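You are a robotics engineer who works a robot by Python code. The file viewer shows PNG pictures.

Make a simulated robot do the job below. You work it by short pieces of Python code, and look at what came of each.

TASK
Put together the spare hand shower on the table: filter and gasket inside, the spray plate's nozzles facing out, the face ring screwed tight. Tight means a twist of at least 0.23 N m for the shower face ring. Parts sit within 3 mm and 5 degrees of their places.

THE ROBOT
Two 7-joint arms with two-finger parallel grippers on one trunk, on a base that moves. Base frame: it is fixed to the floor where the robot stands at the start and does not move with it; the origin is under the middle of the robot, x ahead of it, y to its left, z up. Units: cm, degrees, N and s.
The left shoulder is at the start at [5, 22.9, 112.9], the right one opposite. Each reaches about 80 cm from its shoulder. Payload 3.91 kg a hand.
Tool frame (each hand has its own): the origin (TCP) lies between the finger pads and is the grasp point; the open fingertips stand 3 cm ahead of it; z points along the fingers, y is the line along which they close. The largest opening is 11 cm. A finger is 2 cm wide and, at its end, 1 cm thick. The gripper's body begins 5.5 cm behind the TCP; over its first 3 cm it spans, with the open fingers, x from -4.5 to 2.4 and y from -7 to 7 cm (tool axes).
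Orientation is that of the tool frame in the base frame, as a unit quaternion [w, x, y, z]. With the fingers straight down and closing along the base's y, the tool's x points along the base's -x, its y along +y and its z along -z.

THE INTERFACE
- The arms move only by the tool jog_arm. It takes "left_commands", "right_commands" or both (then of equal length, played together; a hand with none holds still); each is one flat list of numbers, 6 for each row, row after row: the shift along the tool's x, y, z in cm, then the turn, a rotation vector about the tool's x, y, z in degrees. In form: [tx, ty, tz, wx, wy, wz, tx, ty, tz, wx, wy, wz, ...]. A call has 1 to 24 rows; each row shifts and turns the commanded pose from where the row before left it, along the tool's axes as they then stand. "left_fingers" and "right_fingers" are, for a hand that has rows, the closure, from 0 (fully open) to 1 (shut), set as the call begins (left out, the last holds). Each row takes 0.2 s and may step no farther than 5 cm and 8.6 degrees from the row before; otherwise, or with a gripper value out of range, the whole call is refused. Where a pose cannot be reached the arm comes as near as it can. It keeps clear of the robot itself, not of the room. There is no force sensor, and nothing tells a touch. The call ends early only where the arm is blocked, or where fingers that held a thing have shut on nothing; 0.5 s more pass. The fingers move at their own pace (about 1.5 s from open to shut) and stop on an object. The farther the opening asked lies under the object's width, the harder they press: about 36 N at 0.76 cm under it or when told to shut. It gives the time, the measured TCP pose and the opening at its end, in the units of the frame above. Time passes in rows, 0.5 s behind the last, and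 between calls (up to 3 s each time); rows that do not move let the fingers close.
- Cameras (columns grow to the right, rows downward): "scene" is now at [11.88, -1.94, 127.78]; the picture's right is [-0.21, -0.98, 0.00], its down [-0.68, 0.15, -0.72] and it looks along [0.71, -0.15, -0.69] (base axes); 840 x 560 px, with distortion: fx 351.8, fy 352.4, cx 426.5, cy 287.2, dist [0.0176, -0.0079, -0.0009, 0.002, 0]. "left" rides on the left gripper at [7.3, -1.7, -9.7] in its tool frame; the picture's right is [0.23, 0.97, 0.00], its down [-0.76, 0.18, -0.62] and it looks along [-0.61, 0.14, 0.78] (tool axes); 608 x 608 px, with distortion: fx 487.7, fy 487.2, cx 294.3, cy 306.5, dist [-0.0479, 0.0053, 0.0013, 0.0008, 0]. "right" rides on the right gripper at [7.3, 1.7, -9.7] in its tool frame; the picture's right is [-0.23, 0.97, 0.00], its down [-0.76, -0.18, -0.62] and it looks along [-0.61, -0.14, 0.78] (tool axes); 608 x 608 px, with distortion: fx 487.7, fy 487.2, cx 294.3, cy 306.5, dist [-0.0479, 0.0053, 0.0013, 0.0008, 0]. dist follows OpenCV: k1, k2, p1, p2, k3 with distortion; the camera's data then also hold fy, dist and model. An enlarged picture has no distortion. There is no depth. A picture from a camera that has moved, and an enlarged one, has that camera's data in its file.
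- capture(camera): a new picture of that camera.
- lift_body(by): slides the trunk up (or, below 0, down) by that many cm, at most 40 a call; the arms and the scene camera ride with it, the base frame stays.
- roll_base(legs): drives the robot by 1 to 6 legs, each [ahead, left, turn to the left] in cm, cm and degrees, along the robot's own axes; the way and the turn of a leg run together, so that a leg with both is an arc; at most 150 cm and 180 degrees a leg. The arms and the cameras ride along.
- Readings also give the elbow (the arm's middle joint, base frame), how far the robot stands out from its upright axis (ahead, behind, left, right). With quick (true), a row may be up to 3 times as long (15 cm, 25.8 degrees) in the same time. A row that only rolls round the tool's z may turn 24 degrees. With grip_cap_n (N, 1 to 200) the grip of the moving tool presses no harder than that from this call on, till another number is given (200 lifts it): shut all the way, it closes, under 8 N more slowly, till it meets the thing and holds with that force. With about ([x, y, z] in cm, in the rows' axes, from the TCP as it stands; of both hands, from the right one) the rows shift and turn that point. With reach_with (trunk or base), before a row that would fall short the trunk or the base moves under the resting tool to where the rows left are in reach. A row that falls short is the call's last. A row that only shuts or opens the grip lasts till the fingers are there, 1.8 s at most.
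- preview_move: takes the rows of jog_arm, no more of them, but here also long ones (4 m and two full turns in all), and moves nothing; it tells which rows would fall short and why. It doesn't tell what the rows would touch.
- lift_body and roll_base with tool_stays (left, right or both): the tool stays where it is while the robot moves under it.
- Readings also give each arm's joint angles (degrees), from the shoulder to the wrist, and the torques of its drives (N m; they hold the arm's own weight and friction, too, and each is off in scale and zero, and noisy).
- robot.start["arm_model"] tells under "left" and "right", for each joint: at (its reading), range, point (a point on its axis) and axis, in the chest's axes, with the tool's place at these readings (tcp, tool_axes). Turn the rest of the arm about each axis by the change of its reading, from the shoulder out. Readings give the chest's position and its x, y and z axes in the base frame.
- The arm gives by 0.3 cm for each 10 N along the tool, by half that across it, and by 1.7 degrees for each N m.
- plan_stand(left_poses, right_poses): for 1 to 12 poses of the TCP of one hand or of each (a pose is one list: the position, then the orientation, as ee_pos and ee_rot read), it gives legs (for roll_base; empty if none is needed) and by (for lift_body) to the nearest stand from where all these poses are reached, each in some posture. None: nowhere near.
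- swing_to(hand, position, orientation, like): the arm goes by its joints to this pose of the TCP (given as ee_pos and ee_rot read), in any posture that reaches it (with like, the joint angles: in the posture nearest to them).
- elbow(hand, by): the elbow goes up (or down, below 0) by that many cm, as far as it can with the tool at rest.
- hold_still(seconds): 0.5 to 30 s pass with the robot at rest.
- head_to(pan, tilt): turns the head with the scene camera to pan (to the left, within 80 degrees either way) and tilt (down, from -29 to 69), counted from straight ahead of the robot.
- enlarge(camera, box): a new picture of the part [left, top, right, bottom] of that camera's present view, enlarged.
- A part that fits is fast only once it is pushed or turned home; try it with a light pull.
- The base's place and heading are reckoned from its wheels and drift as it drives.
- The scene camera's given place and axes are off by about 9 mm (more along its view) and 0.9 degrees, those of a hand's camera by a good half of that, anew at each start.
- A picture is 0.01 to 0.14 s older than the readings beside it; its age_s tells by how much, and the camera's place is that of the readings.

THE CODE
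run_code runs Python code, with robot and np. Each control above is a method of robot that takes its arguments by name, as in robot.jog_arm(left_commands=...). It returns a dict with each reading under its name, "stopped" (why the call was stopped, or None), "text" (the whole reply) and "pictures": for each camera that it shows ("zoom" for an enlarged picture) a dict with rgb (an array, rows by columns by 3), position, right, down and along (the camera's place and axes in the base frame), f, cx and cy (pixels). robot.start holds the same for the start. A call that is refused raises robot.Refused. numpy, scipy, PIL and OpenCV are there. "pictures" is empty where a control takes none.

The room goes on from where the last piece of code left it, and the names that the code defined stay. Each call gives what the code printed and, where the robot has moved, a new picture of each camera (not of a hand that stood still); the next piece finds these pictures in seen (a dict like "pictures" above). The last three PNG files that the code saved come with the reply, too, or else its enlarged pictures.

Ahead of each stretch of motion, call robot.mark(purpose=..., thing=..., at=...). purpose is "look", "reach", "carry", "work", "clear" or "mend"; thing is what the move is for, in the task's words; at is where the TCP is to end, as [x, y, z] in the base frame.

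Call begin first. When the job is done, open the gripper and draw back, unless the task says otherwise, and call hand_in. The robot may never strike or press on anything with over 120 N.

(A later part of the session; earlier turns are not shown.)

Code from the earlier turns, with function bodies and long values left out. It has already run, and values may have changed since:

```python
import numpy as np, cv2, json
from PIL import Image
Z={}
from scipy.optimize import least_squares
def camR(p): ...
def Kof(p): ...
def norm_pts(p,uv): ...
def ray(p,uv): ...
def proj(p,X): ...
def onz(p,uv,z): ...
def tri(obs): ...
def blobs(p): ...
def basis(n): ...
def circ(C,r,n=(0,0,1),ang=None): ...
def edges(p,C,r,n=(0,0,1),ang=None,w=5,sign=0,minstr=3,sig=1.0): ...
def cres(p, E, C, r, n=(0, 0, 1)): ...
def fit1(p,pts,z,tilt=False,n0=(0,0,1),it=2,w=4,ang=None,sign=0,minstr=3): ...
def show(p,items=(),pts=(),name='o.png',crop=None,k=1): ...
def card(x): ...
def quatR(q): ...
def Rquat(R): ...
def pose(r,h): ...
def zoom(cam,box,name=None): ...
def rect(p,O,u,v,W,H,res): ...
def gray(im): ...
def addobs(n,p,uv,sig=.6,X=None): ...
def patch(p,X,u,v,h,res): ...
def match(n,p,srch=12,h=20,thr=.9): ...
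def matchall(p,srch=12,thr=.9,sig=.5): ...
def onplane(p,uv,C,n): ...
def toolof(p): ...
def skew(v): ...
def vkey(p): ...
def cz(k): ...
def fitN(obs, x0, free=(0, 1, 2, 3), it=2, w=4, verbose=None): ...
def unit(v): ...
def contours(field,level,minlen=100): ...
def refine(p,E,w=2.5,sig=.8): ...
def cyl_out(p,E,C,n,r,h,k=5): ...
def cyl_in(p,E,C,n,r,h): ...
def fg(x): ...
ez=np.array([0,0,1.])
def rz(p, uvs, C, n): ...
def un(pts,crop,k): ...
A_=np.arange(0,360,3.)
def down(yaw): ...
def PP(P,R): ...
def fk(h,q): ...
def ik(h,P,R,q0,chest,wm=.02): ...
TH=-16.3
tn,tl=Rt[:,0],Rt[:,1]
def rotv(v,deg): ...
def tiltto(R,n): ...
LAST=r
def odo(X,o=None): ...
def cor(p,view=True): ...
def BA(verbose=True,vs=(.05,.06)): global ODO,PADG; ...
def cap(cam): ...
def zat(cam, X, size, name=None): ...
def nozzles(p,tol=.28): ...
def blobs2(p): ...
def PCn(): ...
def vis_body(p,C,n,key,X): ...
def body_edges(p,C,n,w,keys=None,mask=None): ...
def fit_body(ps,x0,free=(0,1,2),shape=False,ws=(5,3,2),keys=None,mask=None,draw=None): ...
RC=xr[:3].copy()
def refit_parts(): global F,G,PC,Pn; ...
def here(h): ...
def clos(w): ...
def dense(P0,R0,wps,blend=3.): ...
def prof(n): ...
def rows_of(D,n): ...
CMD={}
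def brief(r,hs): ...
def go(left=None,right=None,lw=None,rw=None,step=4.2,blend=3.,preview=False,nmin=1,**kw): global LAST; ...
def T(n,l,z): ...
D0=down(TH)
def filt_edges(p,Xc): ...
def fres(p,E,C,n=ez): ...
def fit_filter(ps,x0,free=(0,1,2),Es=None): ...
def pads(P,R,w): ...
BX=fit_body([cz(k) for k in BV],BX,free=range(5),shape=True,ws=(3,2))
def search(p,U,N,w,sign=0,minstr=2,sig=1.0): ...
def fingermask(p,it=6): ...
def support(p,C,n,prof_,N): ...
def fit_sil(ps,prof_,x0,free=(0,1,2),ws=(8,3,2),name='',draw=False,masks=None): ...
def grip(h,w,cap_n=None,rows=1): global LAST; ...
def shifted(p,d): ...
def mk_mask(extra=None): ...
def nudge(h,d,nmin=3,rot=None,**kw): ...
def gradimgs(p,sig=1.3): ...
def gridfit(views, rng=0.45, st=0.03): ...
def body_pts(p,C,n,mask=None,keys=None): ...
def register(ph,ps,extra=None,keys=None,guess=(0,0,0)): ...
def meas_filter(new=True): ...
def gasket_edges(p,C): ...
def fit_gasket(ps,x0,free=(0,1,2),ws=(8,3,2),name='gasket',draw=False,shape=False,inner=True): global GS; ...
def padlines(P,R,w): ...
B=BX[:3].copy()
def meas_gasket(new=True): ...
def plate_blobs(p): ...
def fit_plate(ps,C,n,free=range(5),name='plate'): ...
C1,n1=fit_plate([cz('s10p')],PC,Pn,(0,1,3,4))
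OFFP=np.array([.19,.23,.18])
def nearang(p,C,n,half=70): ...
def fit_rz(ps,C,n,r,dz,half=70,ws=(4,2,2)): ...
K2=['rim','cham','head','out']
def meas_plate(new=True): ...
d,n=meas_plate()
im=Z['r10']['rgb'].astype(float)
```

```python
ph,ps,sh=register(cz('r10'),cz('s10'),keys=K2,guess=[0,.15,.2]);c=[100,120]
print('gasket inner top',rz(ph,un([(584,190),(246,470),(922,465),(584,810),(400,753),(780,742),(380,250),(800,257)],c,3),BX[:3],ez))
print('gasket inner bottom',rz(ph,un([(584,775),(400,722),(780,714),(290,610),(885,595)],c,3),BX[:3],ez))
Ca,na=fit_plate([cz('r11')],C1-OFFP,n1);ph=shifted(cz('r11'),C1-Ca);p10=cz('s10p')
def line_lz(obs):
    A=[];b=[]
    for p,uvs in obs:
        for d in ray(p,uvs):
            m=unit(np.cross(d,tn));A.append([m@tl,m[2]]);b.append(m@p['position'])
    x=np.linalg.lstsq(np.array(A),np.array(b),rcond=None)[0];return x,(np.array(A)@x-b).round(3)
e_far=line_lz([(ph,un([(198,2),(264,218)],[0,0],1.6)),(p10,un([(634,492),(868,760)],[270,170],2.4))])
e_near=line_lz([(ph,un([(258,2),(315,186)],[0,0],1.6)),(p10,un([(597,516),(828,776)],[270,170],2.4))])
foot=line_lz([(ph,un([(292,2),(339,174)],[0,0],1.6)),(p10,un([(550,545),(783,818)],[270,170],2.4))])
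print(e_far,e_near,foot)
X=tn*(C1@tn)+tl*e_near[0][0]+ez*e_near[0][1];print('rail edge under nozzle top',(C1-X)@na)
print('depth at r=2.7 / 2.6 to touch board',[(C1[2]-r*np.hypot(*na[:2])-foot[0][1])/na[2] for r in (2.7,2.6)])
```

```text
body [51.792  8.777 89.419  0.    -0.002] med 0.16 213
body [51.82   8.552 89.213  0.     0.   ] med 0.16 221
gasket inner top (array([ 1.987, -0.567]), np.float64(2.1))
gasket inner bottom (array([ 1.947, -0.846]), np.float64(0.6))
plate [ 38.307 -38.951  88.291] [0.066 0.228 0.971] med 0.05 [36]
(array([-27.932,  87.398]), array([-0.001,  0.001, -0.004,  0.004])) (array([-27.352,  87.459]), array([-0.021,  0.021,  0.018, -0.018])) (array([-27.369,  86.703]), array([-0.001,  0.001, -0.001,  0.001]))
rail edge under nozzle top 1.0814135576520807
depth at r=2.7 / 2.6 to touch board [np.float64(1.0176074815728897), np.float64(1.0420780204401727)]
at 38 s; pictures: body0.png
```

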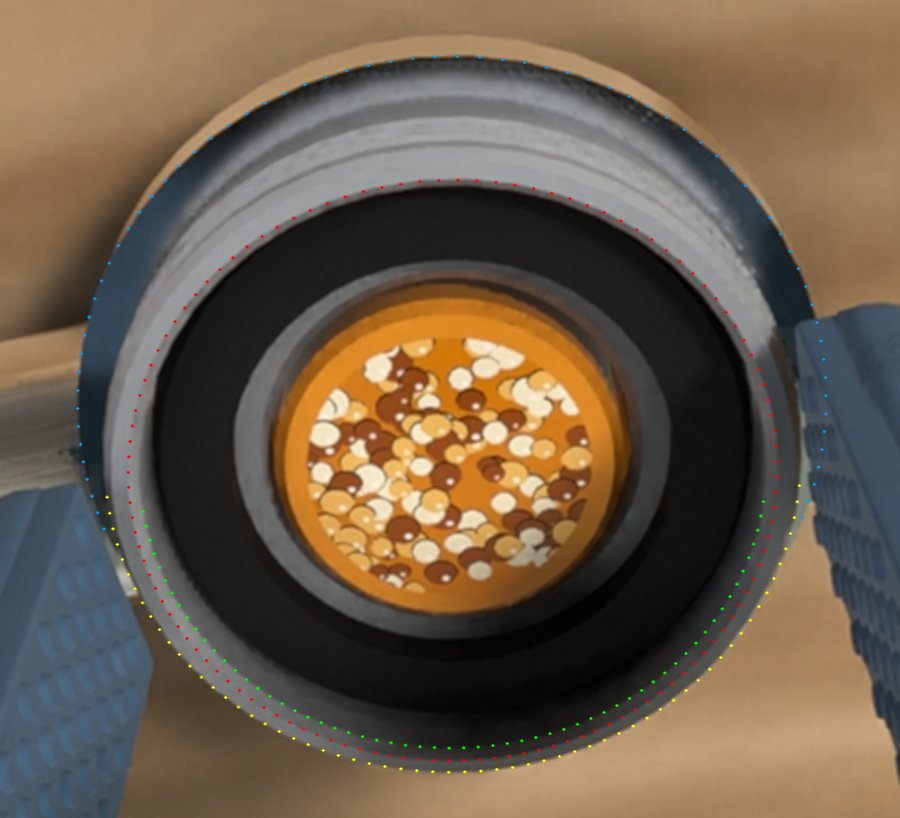

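```python
RS=[2.278,3.31]
def fit_ring(ps,C,free=(0,1,2),grid=True,name='ring',draw=False,shape=False,n=ez):
    m=mk_mask();x=np.r_[C,n[0]/n[2],n[1]/n[2]];free=list(free);g=np.array(RS)
    if grid:
        V=[]
        for p in ps:
            X=np.vstack([circ(C,r,n) for r in RS]);X=X[m(p,X)];V.append((p,X,np.cross(n,X-C)))
        d,sc=gridfit(V,rng=.6,st=.04);x[:3]+=d
    for w in (3,2):
        nn=[x[3],x[4],1];obs=[(p,edges(p,x[:3],g[i],nn,A_[m(p,circ(x[:3],g[i],nn))],w=w,minstr=1.5),i) for p in ps for i in (0,1)]
        def f(y):
            v=x.copy();v[free]=y[:len(free)];gg=y[len(free):] if shape else g;return np.concatenate([cres(p,E,v[:3],gg[i],[v[3],v[4],1]) for p,E,i in obs if len(E)])
        s=least_squares(f,np.r_[x[free],g if shape else []],loss='cauchy',f_scale=.5);x[free]=s.x[:len(free)]
        if shape: g=s.x[len(free):]
    print(name,x,g,'med',np.median(abs(s.fun)).round(2),[len(o[1]) for o in obs])
    if draw:
        for i,p in enumerate(ps): show(p,[circ(x[:3],r,[x[3],x[4],1],np.arange(0,360,6.)) for r in g],name=f'sil{i}.png',k=1.4)
    return x,g
xr,g=fit_ring([cz(k) for k in('s_ring','l_ring','s2_ring','l2_ring')],RC,free=range(5),shape=True);RS=list(g);RC=xr[:3].copy()
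zat('left',RC,10,'l14');P,R=toolof(Z['l14'])
xl,_=fit_ring([cz('l14')],np.array([75.0,27.7,87.1]),free=range(5),draw=True);rt=R.T@(xl[:3]-P);print('in tool',rt,R.T@unit([xl[3],xl[4],1]),CMD['left'][0],P)
xl,_=fit_ring([cz('l14')],np.array([75.0,27.7,87.1]));rt=R.T@(xl[:3]-P);print('in tool',rt)
p=cor(zat('scene',B-tl*12,14,'s14h'))
hl=[B-tl*t+tn*s_+ez*z for t in np.arange(4,20.1,.5) for s_,z in ((1.2,-1.1),(-1.2,-1.1),(-1.2,-3.25))];show(p,[np.array(hl)],name='a.png')
RH=rotv(tn,40)@down(TH-90);print(RH[:,2]@tl,RH[:,0]@tl,RH[2])
HP=B-tl*15;HP[2]=86.17+.35+.64;HP=HP-RH[:,2]*3-np.array([.05,.2,.15]);print(HP)
P0=CMD['right'][0];Rw=[(P0+[0,0,3.5],D0),(HP+[0,0,6],RH),(HP+[0,0,2.8],RH)]
Lg=CMD['left'][0]+D0@(rt-[0,0,2.0])
pv=go([(Lg,D0)],Rw,blend=4,preview=True)
print(ik('right',HP,RH,np.array(LAST['right_joint angles']),(np.array(LAST['chest position']),np.array(LAST['chest axes']).T)))
```

```text
ring [74.991 27.889 87.571 -0.001 -0.002] [2.272 3.296] med 0.22 [120, 112, 117, 111, 117, 112, 118, 87]
ring [74.932 27.687 87.428 -0.002 -0.002] [2.272 3.296] med 0.13 [105, 109]
in tool [ 0.293 -0.054  6.906] [ 0.001 -0.008 -1.   ] [75.12  27.933 94.387] [75.236 27.693 94.334]
ring [74.929 27.687 87.437  0.     0.   ] [2.272 3.296] med 0.13 [106, 109]
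in tool [ 0.296 -0.055  6.897]
0.6427876096865393 0.7660444431189781 [ 0.643  0.    -0.766]
[46.995 -7.693 89.308]
19 rows every row is in reach
(array([ 63.432,  49.987, -76.047, 117.133, -88.464,  56.036, -31.358]), np.float64(0.001404382806116669), array([ 22.121, -40.477, 103.663]))
at 38 s; pictures: scene, sil0.png, a.png
```

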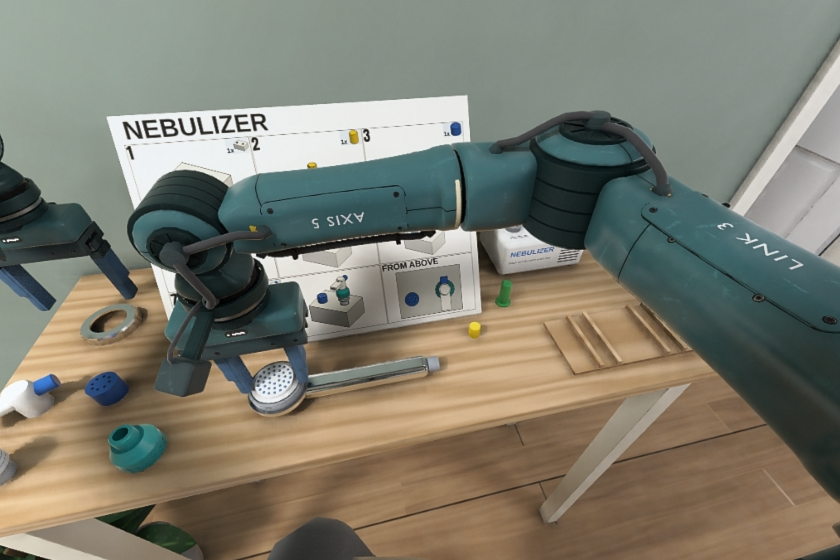

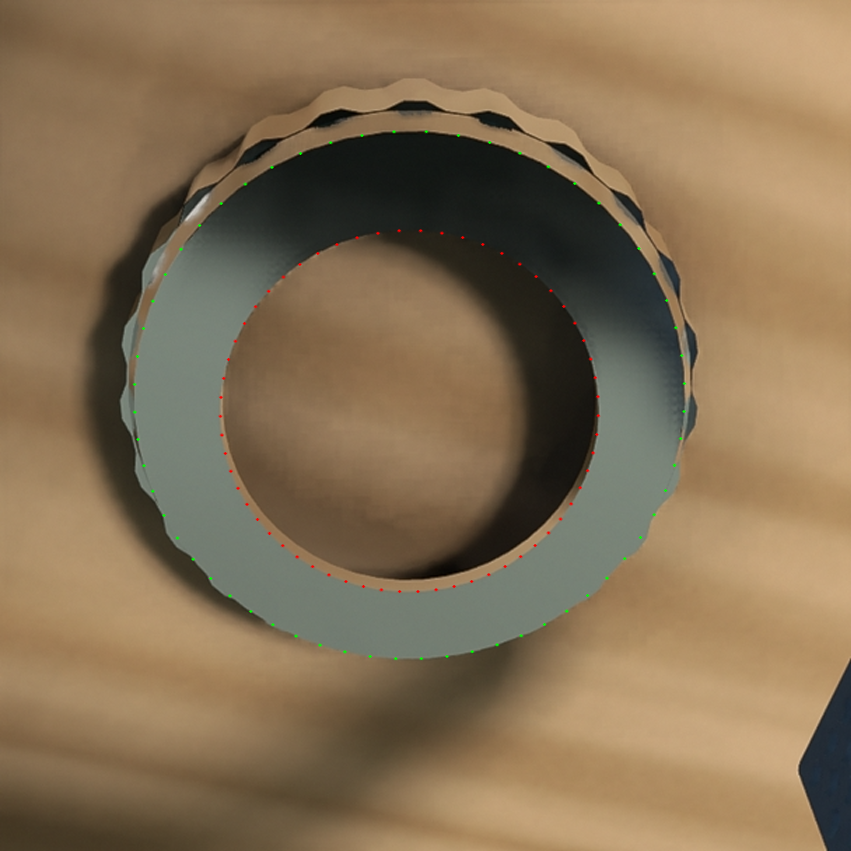

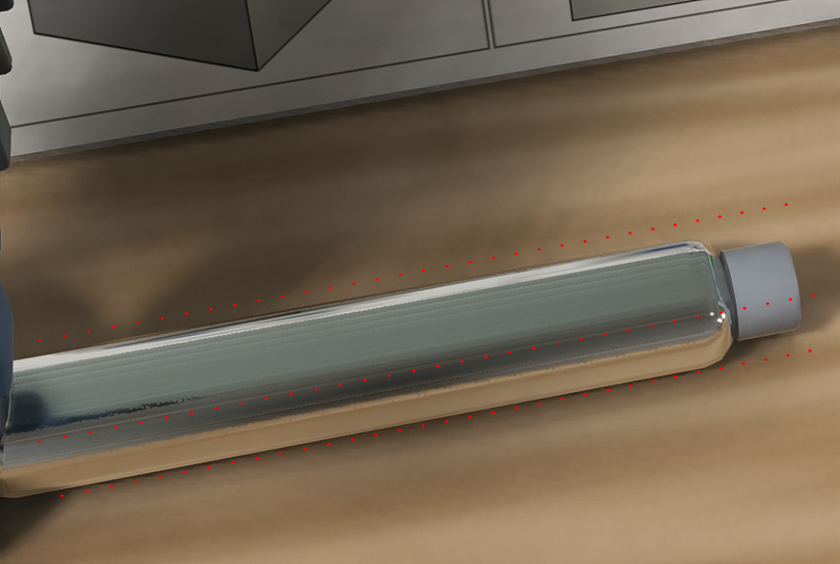

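```python
HP=HP+[0,0,.15]-tn*.1
Rw=[(P0+[0,0,3.5],D0),(HP+[0,0,5.5],RH),(HP,RH)]
robot.mark(purpose='reach',thing='hand shower handle and face ring',at=[round(float(v),1) for v in HP])
r=go([(Lg+[0,0,.05],D0)],Rw,lw=8.3,blend=4,step=4.5)
zat('left',RC,11,'l15');P,R=toolof(Z['l15'])
xl,_=fit_ring([cz('l15')],P+R@[0,0,2]);rt=R.T@(xl[:3]-P);print('in tool',rt)
ps=cor(zat('scene',RC,12,'s15'));xs,_=fit_ring([ps],RC,free=(0,1),grid=False);camt=R.T@(cz('l15')['position']-P);its=[]
for k in (1,1.015):
    g_=camt+(rt-camt)*k;its.append(padlines(xs[:3]-R@g_,R,r['left_width']));print(g_)
c=proj(ps,np.vstack(its+[circ(RC-ez,3.6)]));lo=np.maximum(c.min(0).astype(int)-30,0);hi=c.max(0).astype(int)+30
show(ps,its,name='a.png',crop=[*lo,*hi],k=2.2);show(cz('l15'),[padlines(P,R,r['left_width'])],name='b.png',k=1.5)
P,R=here('right');p=cor(zat('right',P+R@[0,0,2],10,'r15'));show(p,[padlines(P,R,r['right_width'])],name='c.png',k=1.5)
```

```text
t 41.6 left [74.83, 28.02, 89.41] w 8.3 q [91.6, 48.3, -102.1, 70.9, 94.8, -79.9, 22.5] tq [15.3, -1.35, 6.64, -1.47, 0.09, 0.12, -0.09] elb [50.53, 44.88, 113.69] chest z 113.07
t 41.6 right [46.68, -7.49, 89.49] w 5.22 q [68.0, 50.5, -82.1, 117.6, -87.3, 52.1, -31.1] tq [10.16, 0.35, 5.89, 2.29, 0.35, -0.36, -0.05] elb [22.4, -40.55, 105.23] chest z 113.07
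   left at [74.872 27.846 89.372] err [ 0.052 -0.117 -0.168] [-0.28  0.08 -0.07]
   right at [46.844 -7.557 89.501] err [-0.055  0.107  0.043] [ 0.24 -0.42  0.18]
ring [74.932 27.661 87.36   0.     0.   ] [2.272 3.296] med 0.16 [113, 110]
in tool [-0.109 -0.151  2.012]
ring [75.008 27.851 87.571  0.     0.   ] [2.272 3.296] med 0.15 [117, 59]
[-0.109 -0.151  2.012]
[-0.221 -0.124  2.193]
at 42 s; pictures: scene, right, left, a.png, b.png, c.png
```

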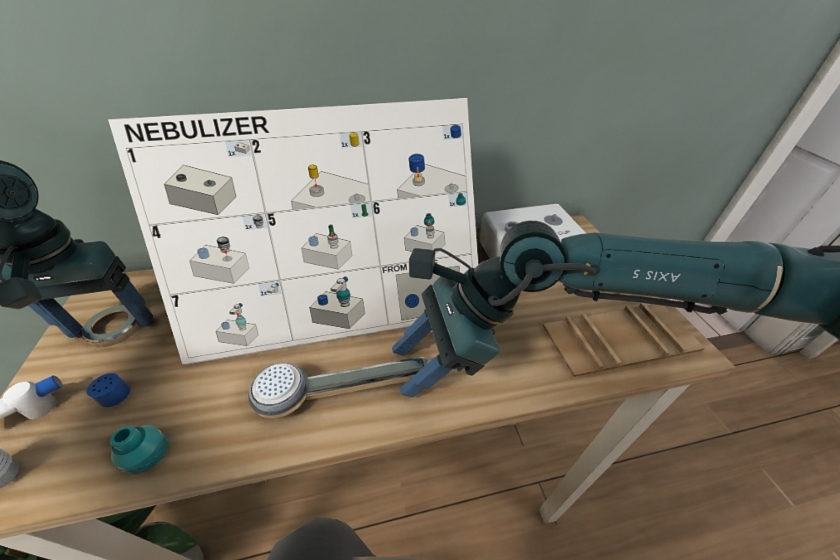

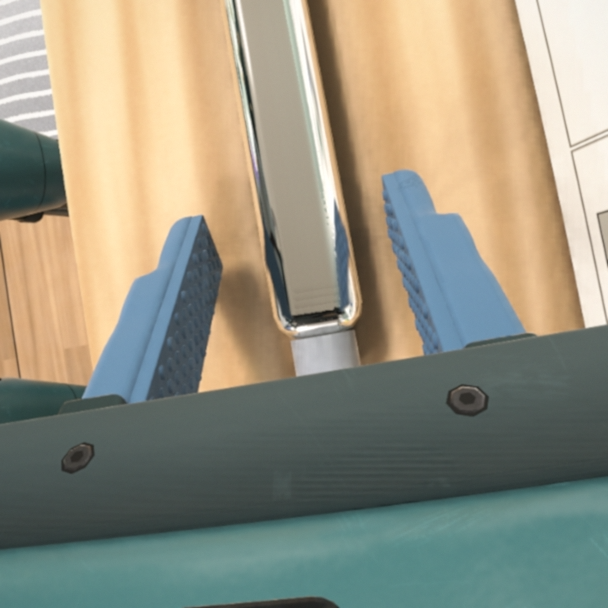

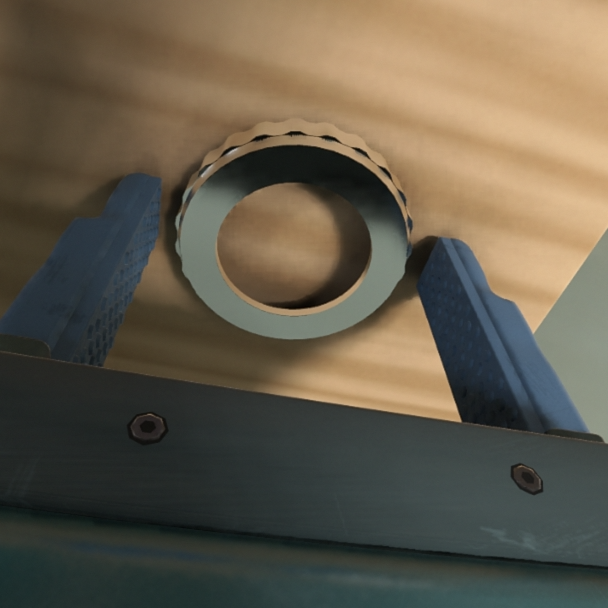

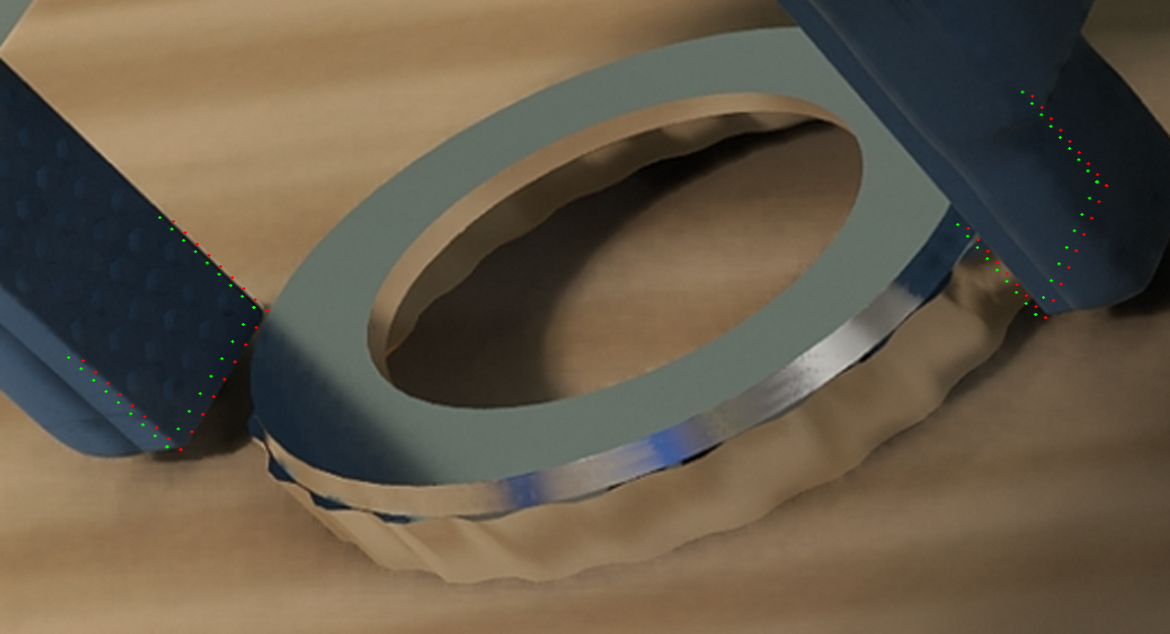

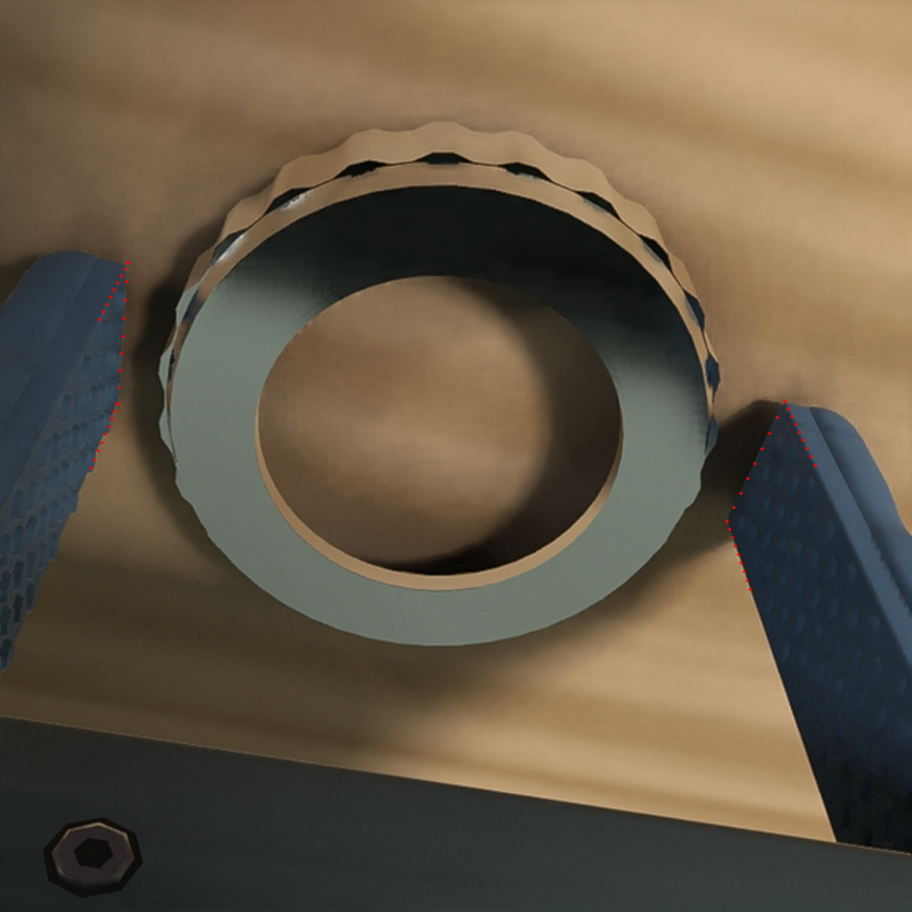

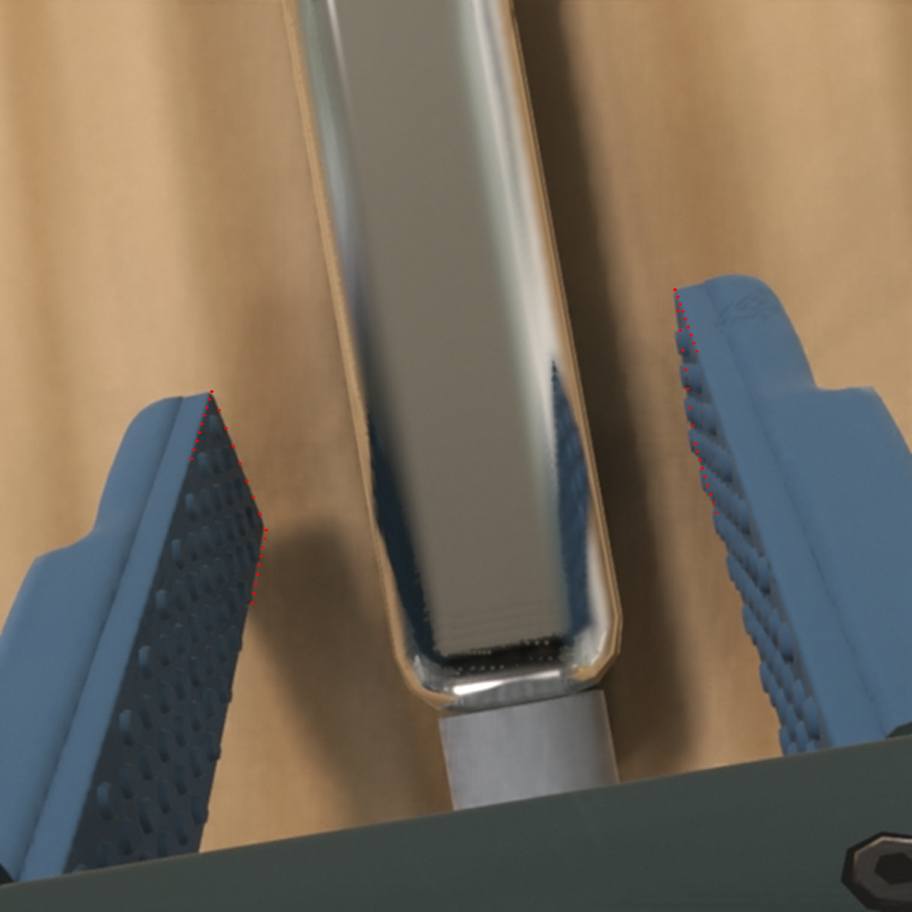

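```python
E=(onz(p,un([(285,2),(372,500),(514,2),(602,500)],[0,0],1.5),87.6)-P)@R;print(E)
yc=(E[1,1]+E[3,1])/2;print(yc);assert abs(yc)<.5
robot.mark(purpose='reach',thing='hand shower handle and face ring',at=[round(float(v),1) for v in HP])
r=go([(CMD['left'][0]+D0@[-.11,-.14,0],D0)],[(CMD['right'][0]+RH@[0,yc,0],RH)],lw=0,rw=0,nmin=2,grip_cap_n=20)
```

```text
[[ 4.192 -1.075  6.046]
 [-0.369 -1.099  2.172]
 [ 3.665  1.548  5.62 ]
 [-0.774  1.493  1.849]]
0.1971431508632704
t 43.5 left [74.97, 27.76, 89.34] w 6.89 q [91.5, 48.0, -102.0, 70.7, 94.8, -79.9, 22.6] tq [15.15, -1.41, 6.54, -1.19, 0.17, 0.1, -0.16] elb [50.8, 44.75, 113.37] chest z 113.07
t 43.5 right [46.95, -7.55, 89.38] w 2.68 q [68.0, 50.3, -82.0, 117.1, -86.8, 52.3, -31.7] tq [10.53, 0.66, 6.11, 1.91, 0.24, -0.49, -0.08] elb [22.4, -40.55, 105.23] chest z 113.07
   left at [75.031 27.741 89.489] err [ 0.145 -0.057 -0.051] [-0.14  0.09  0.02]
   right at [47.007 -7.455 89.545] err [-0.081  0.265  0.087] [ 0.2  -0.25  0.19]
at 44 s; pictures: scene, right, left
```

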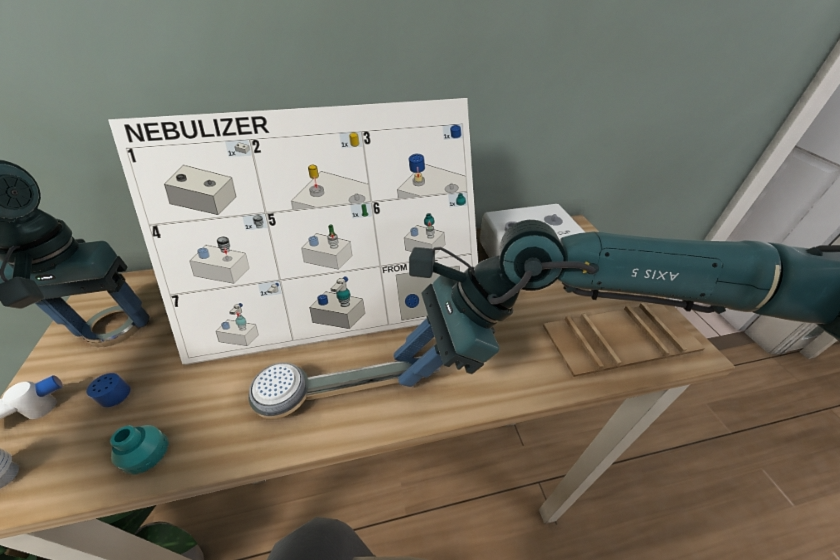

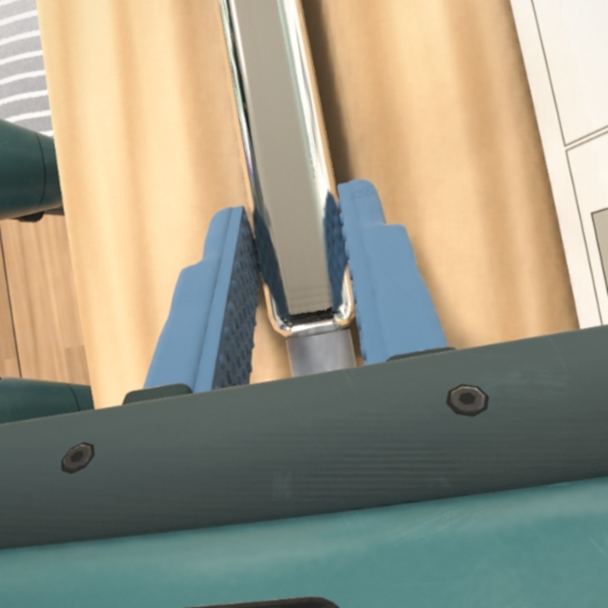

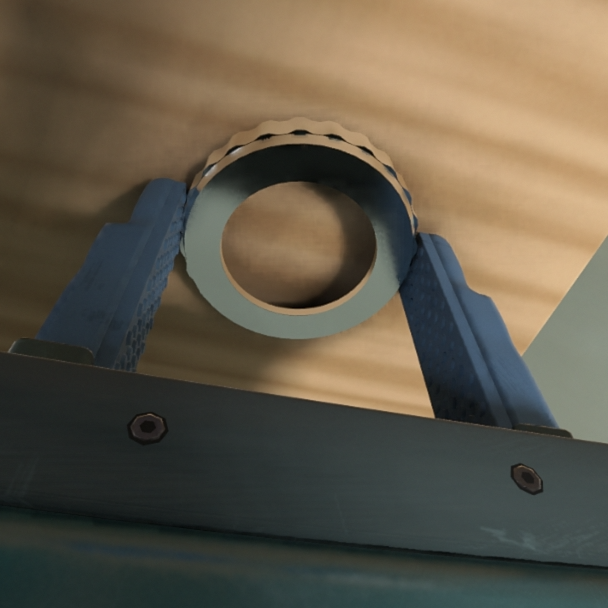

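```python
ps=cor(zat('scene',BX[:3],6,'s16'));a=fit_body([ps],BX,free=(0,1),keys=['head','out'],ws=(8,4,2),draw=[0]);cp,npl=fit_plate([ps],np.r_[a[:2],B[2]+.585],ez,(0,1,3,4));PREL=cp-a[:3];print('plate rel',PREL)
assert np.linalg.norm(a[:2]-BX[:2])<.5 and np.hypot(*npl[:2])<.03
BX[:2]=a[:2];B=BX[:3].copy()
P0=CMD['left'][0];hov=B+[0,0,4.35]-np.array([.1,.1,.1]);Y0=80
Lw=[(P0+[0,0,7.5],D0),(T(50,44,97),down(TH+25)),(hov+[0,0,2.6],down(TH+Y0)),(hov,down(TH+Y0))]
pv=go(Lw,blend=5,preview=True);assert 'every row' in pv['text']
robot.mark(purpose='carry',thing='face ring',at=[round(float(v),1) for v in B+[0,0,2.9]])
r=go(Lw,blend=5)
zat('left',B+[0,0,1.5],11,'l17');zat('scene',B,10,'s17');
```

```text
body [51.758  8.802 89.419  0.    -0.002] med 0.16 121
plate [51.748  8.766 90.004] [-0.    -0.003  1.   ] med 0.04 [36]
plate rel [-0.01  -0.036  0.585]
17 rows every row is in reach
t 47.2 left [51.75, 8.77, 93.53] w 6.89 q [100.8, 34.8, -103.0, 115.7, 95.0, -80.0, 159.9] tq [13.03, -0.94, 6.76, -1.5, -0.01, 0.26, -0.13] elb [52.86, 38.24, 117.5] chest z 112.94
   left at [51.805  8.622 93.543] err [ 0.147 -0.08  -0.125] [-0.15 -0.07 -0.17]
at 47 s; pictures: scene, left, body0.png
```

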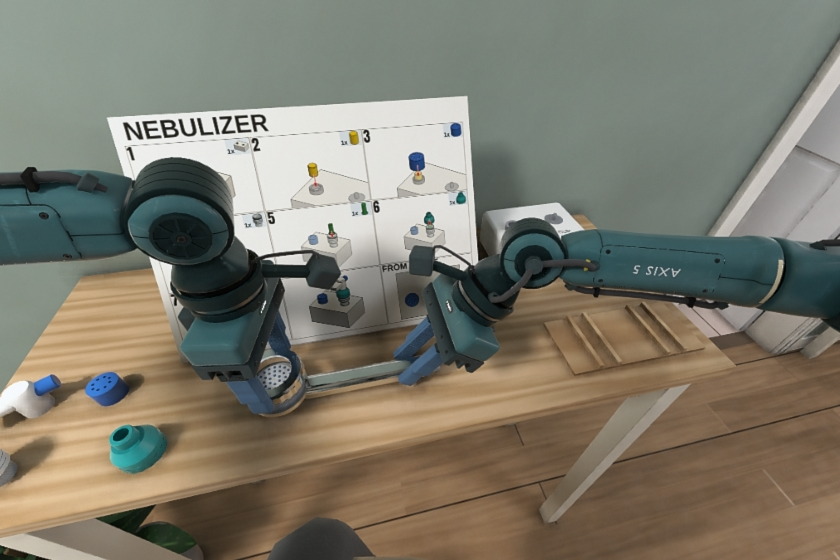

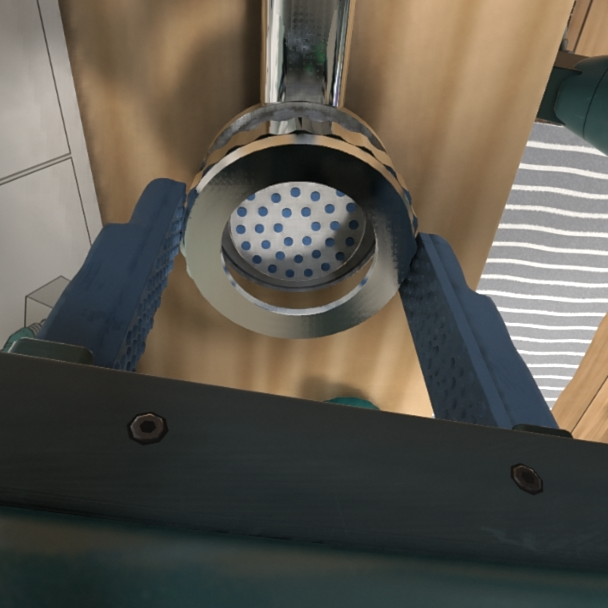

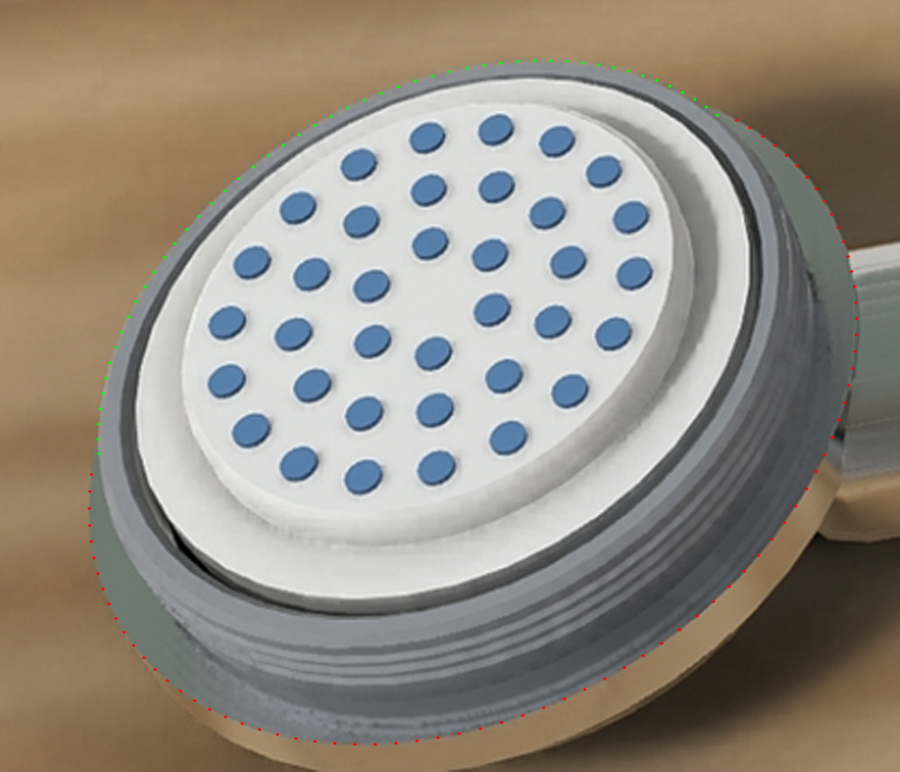

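```python
def meas_ring(new=True,scene=True,draw=True,grid=True):
    global rt
    if new: zat('left',B+[0,0,1.2],11,'l17');zat('scene',B,10,'s17')
    P,R=toolof(Z['l17']);ph=cz('l17');Cp=B+PREL
    c,n=fit_plate([ph],Cp-[0,.1,.1],ez,name='plate(hand)');sh=Cp-c;ph=shifted(ph,sh)
    x,_=fit_ring([ph],P+sh+R@rt,free=range(5),name='ring(hand)',draw=draw,grid=grid);nr=unit([x[3],x[4],1]);rt=R.T@(x[:3]-sh-P)
    print('  REL',x[:3]-B,'tilt vs plate',np.degrees(nr-n)[:2].round(2),'in tool',rt,'tcp rel',P+sh-B);out=x[:3]-B
    if scene:
        try:
            ps=cz('s17');c,n=fit_plate([ps],Cp,ez,(0,1),name='plate(scene)');ps=shifted(ps,Cp-c)
            x,_=fit_ring([ph,ps],x[:3],grid=False,name='ring(both)',draw=draw,n=nr);print('  REL both',x[:3]-B,'plate moved',c-Cp)
        except Exception as e: print('scene:',e);show(Z['s17'],name='sil1.png')
    return out
d=meas_ring(False)
```

```text
plate(hand) [51.879  8.642 89.895] [ 0.002 -0.     1.   ] med 0.06 [31]
ring(hand) [51.718  8.767 91.661  0.003 -0.002] [2.272 3.296] med 0.23 [99, 85]
  REL [-0.041 -0.034  2.242] tilt vs plate [ 0.09 -0.11] in tool [-0.042 -0.025  1.992] tcp rel [-0.084 -0.056  4.234]
plate(scene) [51.809  8.738 90.004] [0. 0. 1.] med 0.12 [23]
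ring(both) [51.716  8.762 91.667  0.003 -0.002] [2.272 3.296] med 0.25 [98, 85, 30, 38]
  REL both [-0.043 -0.04   2.249] plate moved [ 0.061 -0.028  0.   ]
at 47 s; pictures: sil0.png, sil1.png
```

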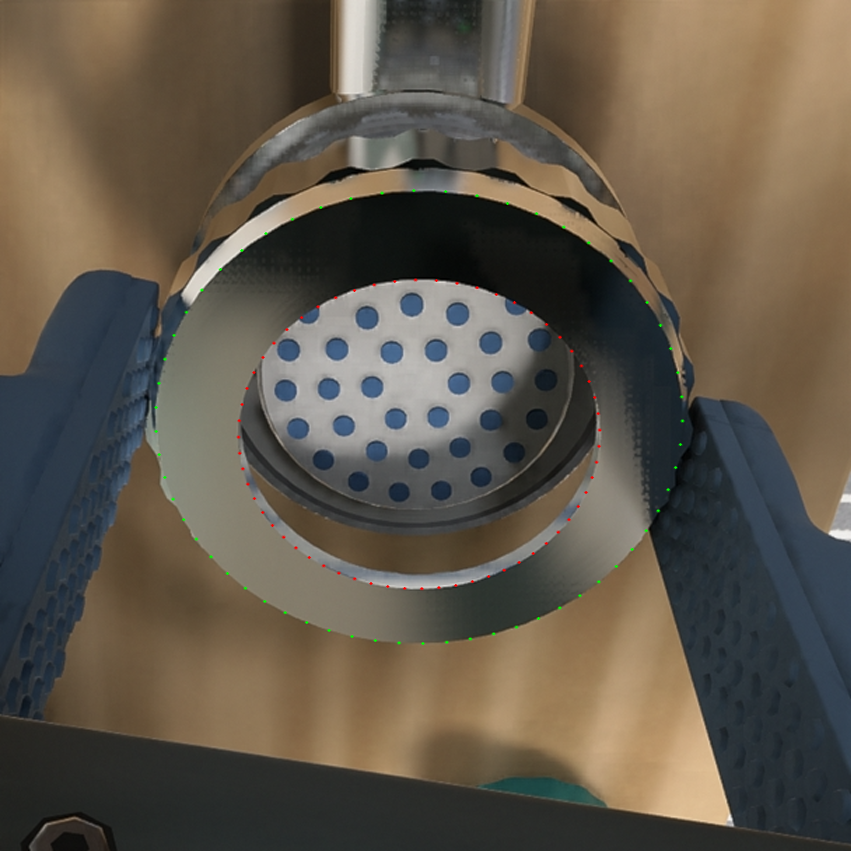

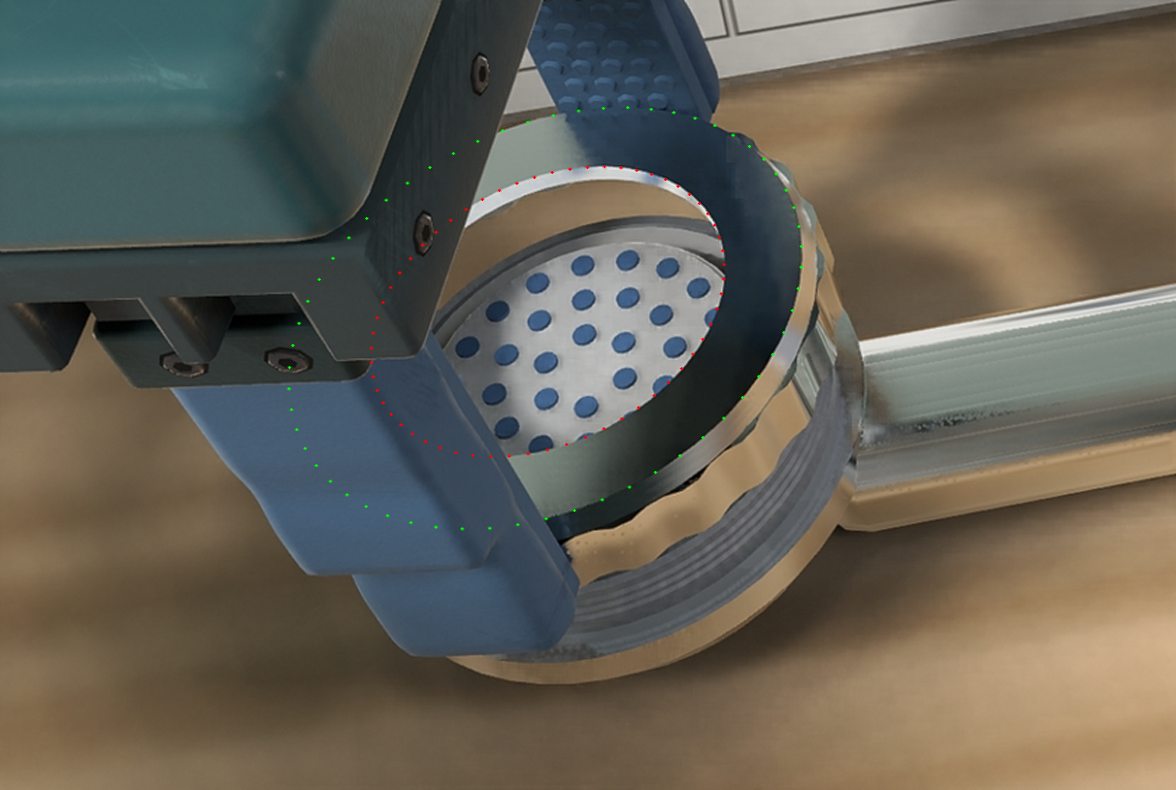

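```python
print(robot.capture(camera='left').keys())
nudge('left',[.04,.04,-1.0],nmin=4)
d=meas_ring()
```

```text
dict_keys(['stopped', 'text', 'taken', 'pictures'])
t 48.3 left [51.76, 8.69, 92.45] w 6.89 q [99.7, 34.8, -103.7, 115.7, 93.5, -79.2, 159.9] tq [13.06, -0.42, 7.06, -1.01, 0.03, 0.25, -0.06] elb [52.78, 38.27, 116.73] chest z 112.94
   left at [51.87   8.8   92.572] err [ 0.172  0.058 -0.097] [-0.11 -0.18 -0.14]
plate(hand) [51.88   8.717 89.941] [ 0.001 -0.005  1.   ] med 0.11 [36]
ring(hand) [51.783  8.862 90.664  0.003  0.001] [2.272 3.296] med 0.14 [80, 83]
  REL [0.024 0.06  1.246] tilt vs plate [0.1  0.32] in tool [-0.033 -0.027  1.97 ] tcp rel [-0.02   0.047  3.215]
plate(scene) [51.809  8.73  90.004] [0. 0. 1.] med 0.07 [27]
ring(both) [51.781  8.859 90.666  0.003  0.001] [2.272 3.296] med 0.16 [81, 83, 19, 39]
  REL both [0.023 0.058 1.248] plate moved [ 0.061 -0.036  0.   ]
at 48 s; pictures: scene, left, sil0.png, sil1.png
```

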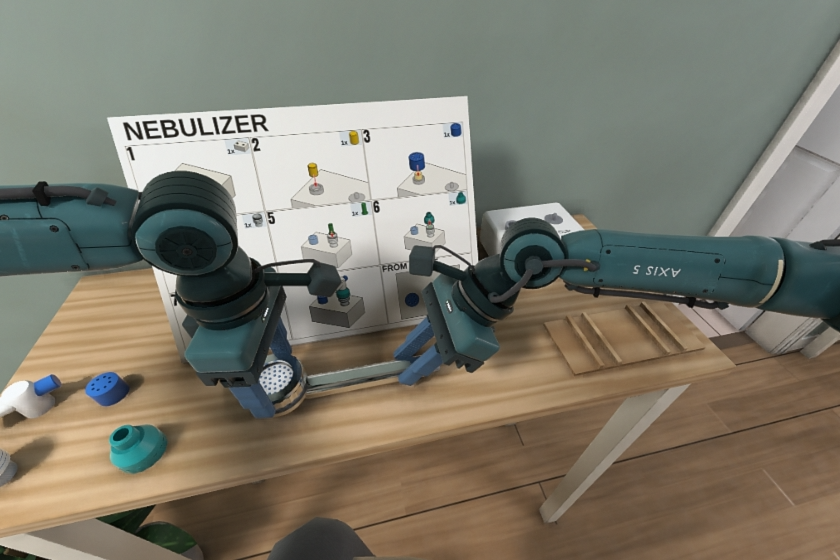

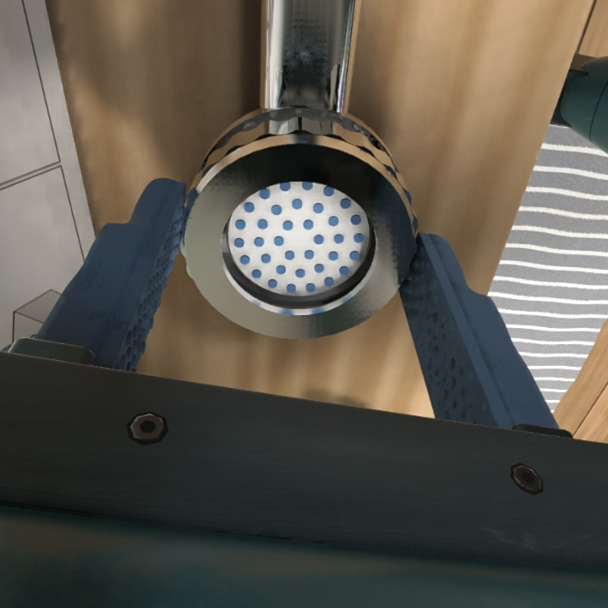

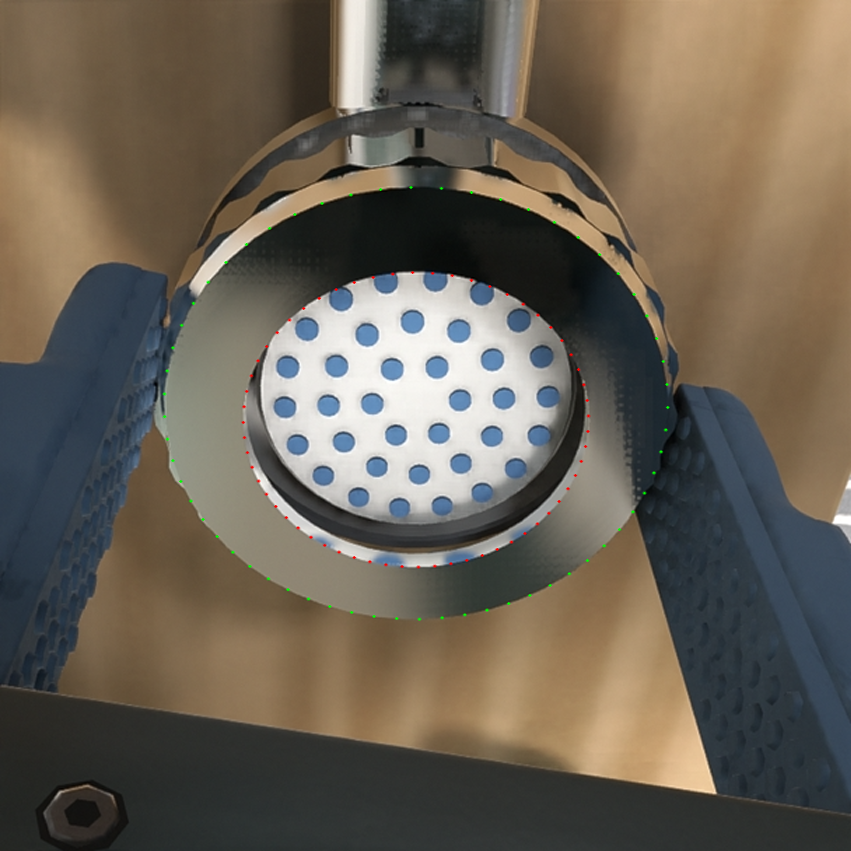

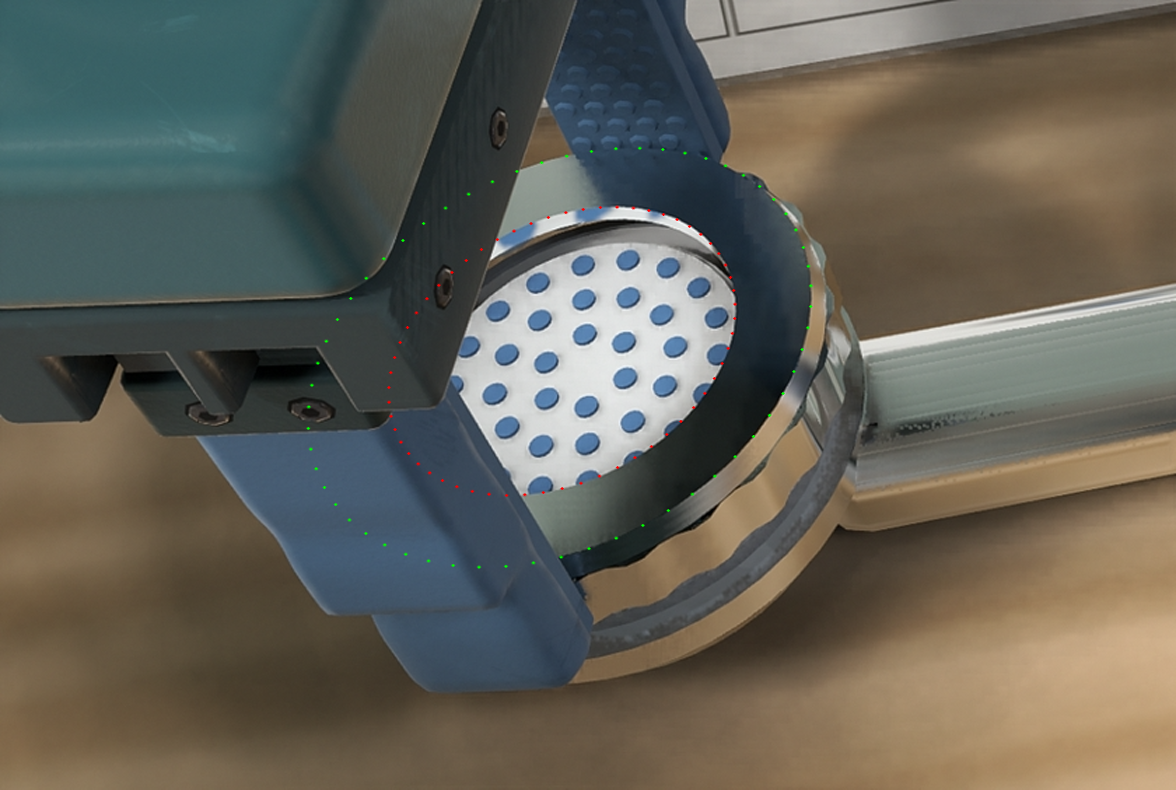

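```python
nudge('left',[-.02,-.06,-.5],nmin=3)
d=meas_ring()
```

```text
t 49.1 left [51.73, 8.69, 92.07] w 6.89 q [99.2, 34.9, -104.0, 115.7, 93.0, -78.8, 160.0] tq [12.09, -0.02, 5.74, -1.8, -0.03, -0.17, -0.16] elb [52.91, 38.17, 116.85] chest z 112.94
   left at [51.893  8.696 92.135] err [ 0.215  0.014 -0.033] [-0.31 -0.16 -0.11]
plate(hand) [51.921  8.649 89.863] [0.001 0.001 1.   ] med 0.05 [36]
ring(hand) [51.76   8.811 90.297  0.001  0.   ] [2.272 3.296] med 0.18 [104, 85]
  REL [0.001 0.009 0.879] tilt vs plate [ 0.01 -0.04] in tool [-0.023 -0.026  1.979] tcp rel [-0.037  0.01   2.858]
plate(scene) [51.809  8.752 90.004] [0. 0. 1.] med 0.04 [31]
ring(both) [51.757  8.807 90.302  0.001  0.   ] [2.272 3.296] med 0.22 [104, 85, 35, 40]
  REL both [-0.001  0.005  0.884] plate moved [ 0.061 -0.014  0.   ]
at 49 s; pictures: scene, left, sil0.png, sil1.png
```

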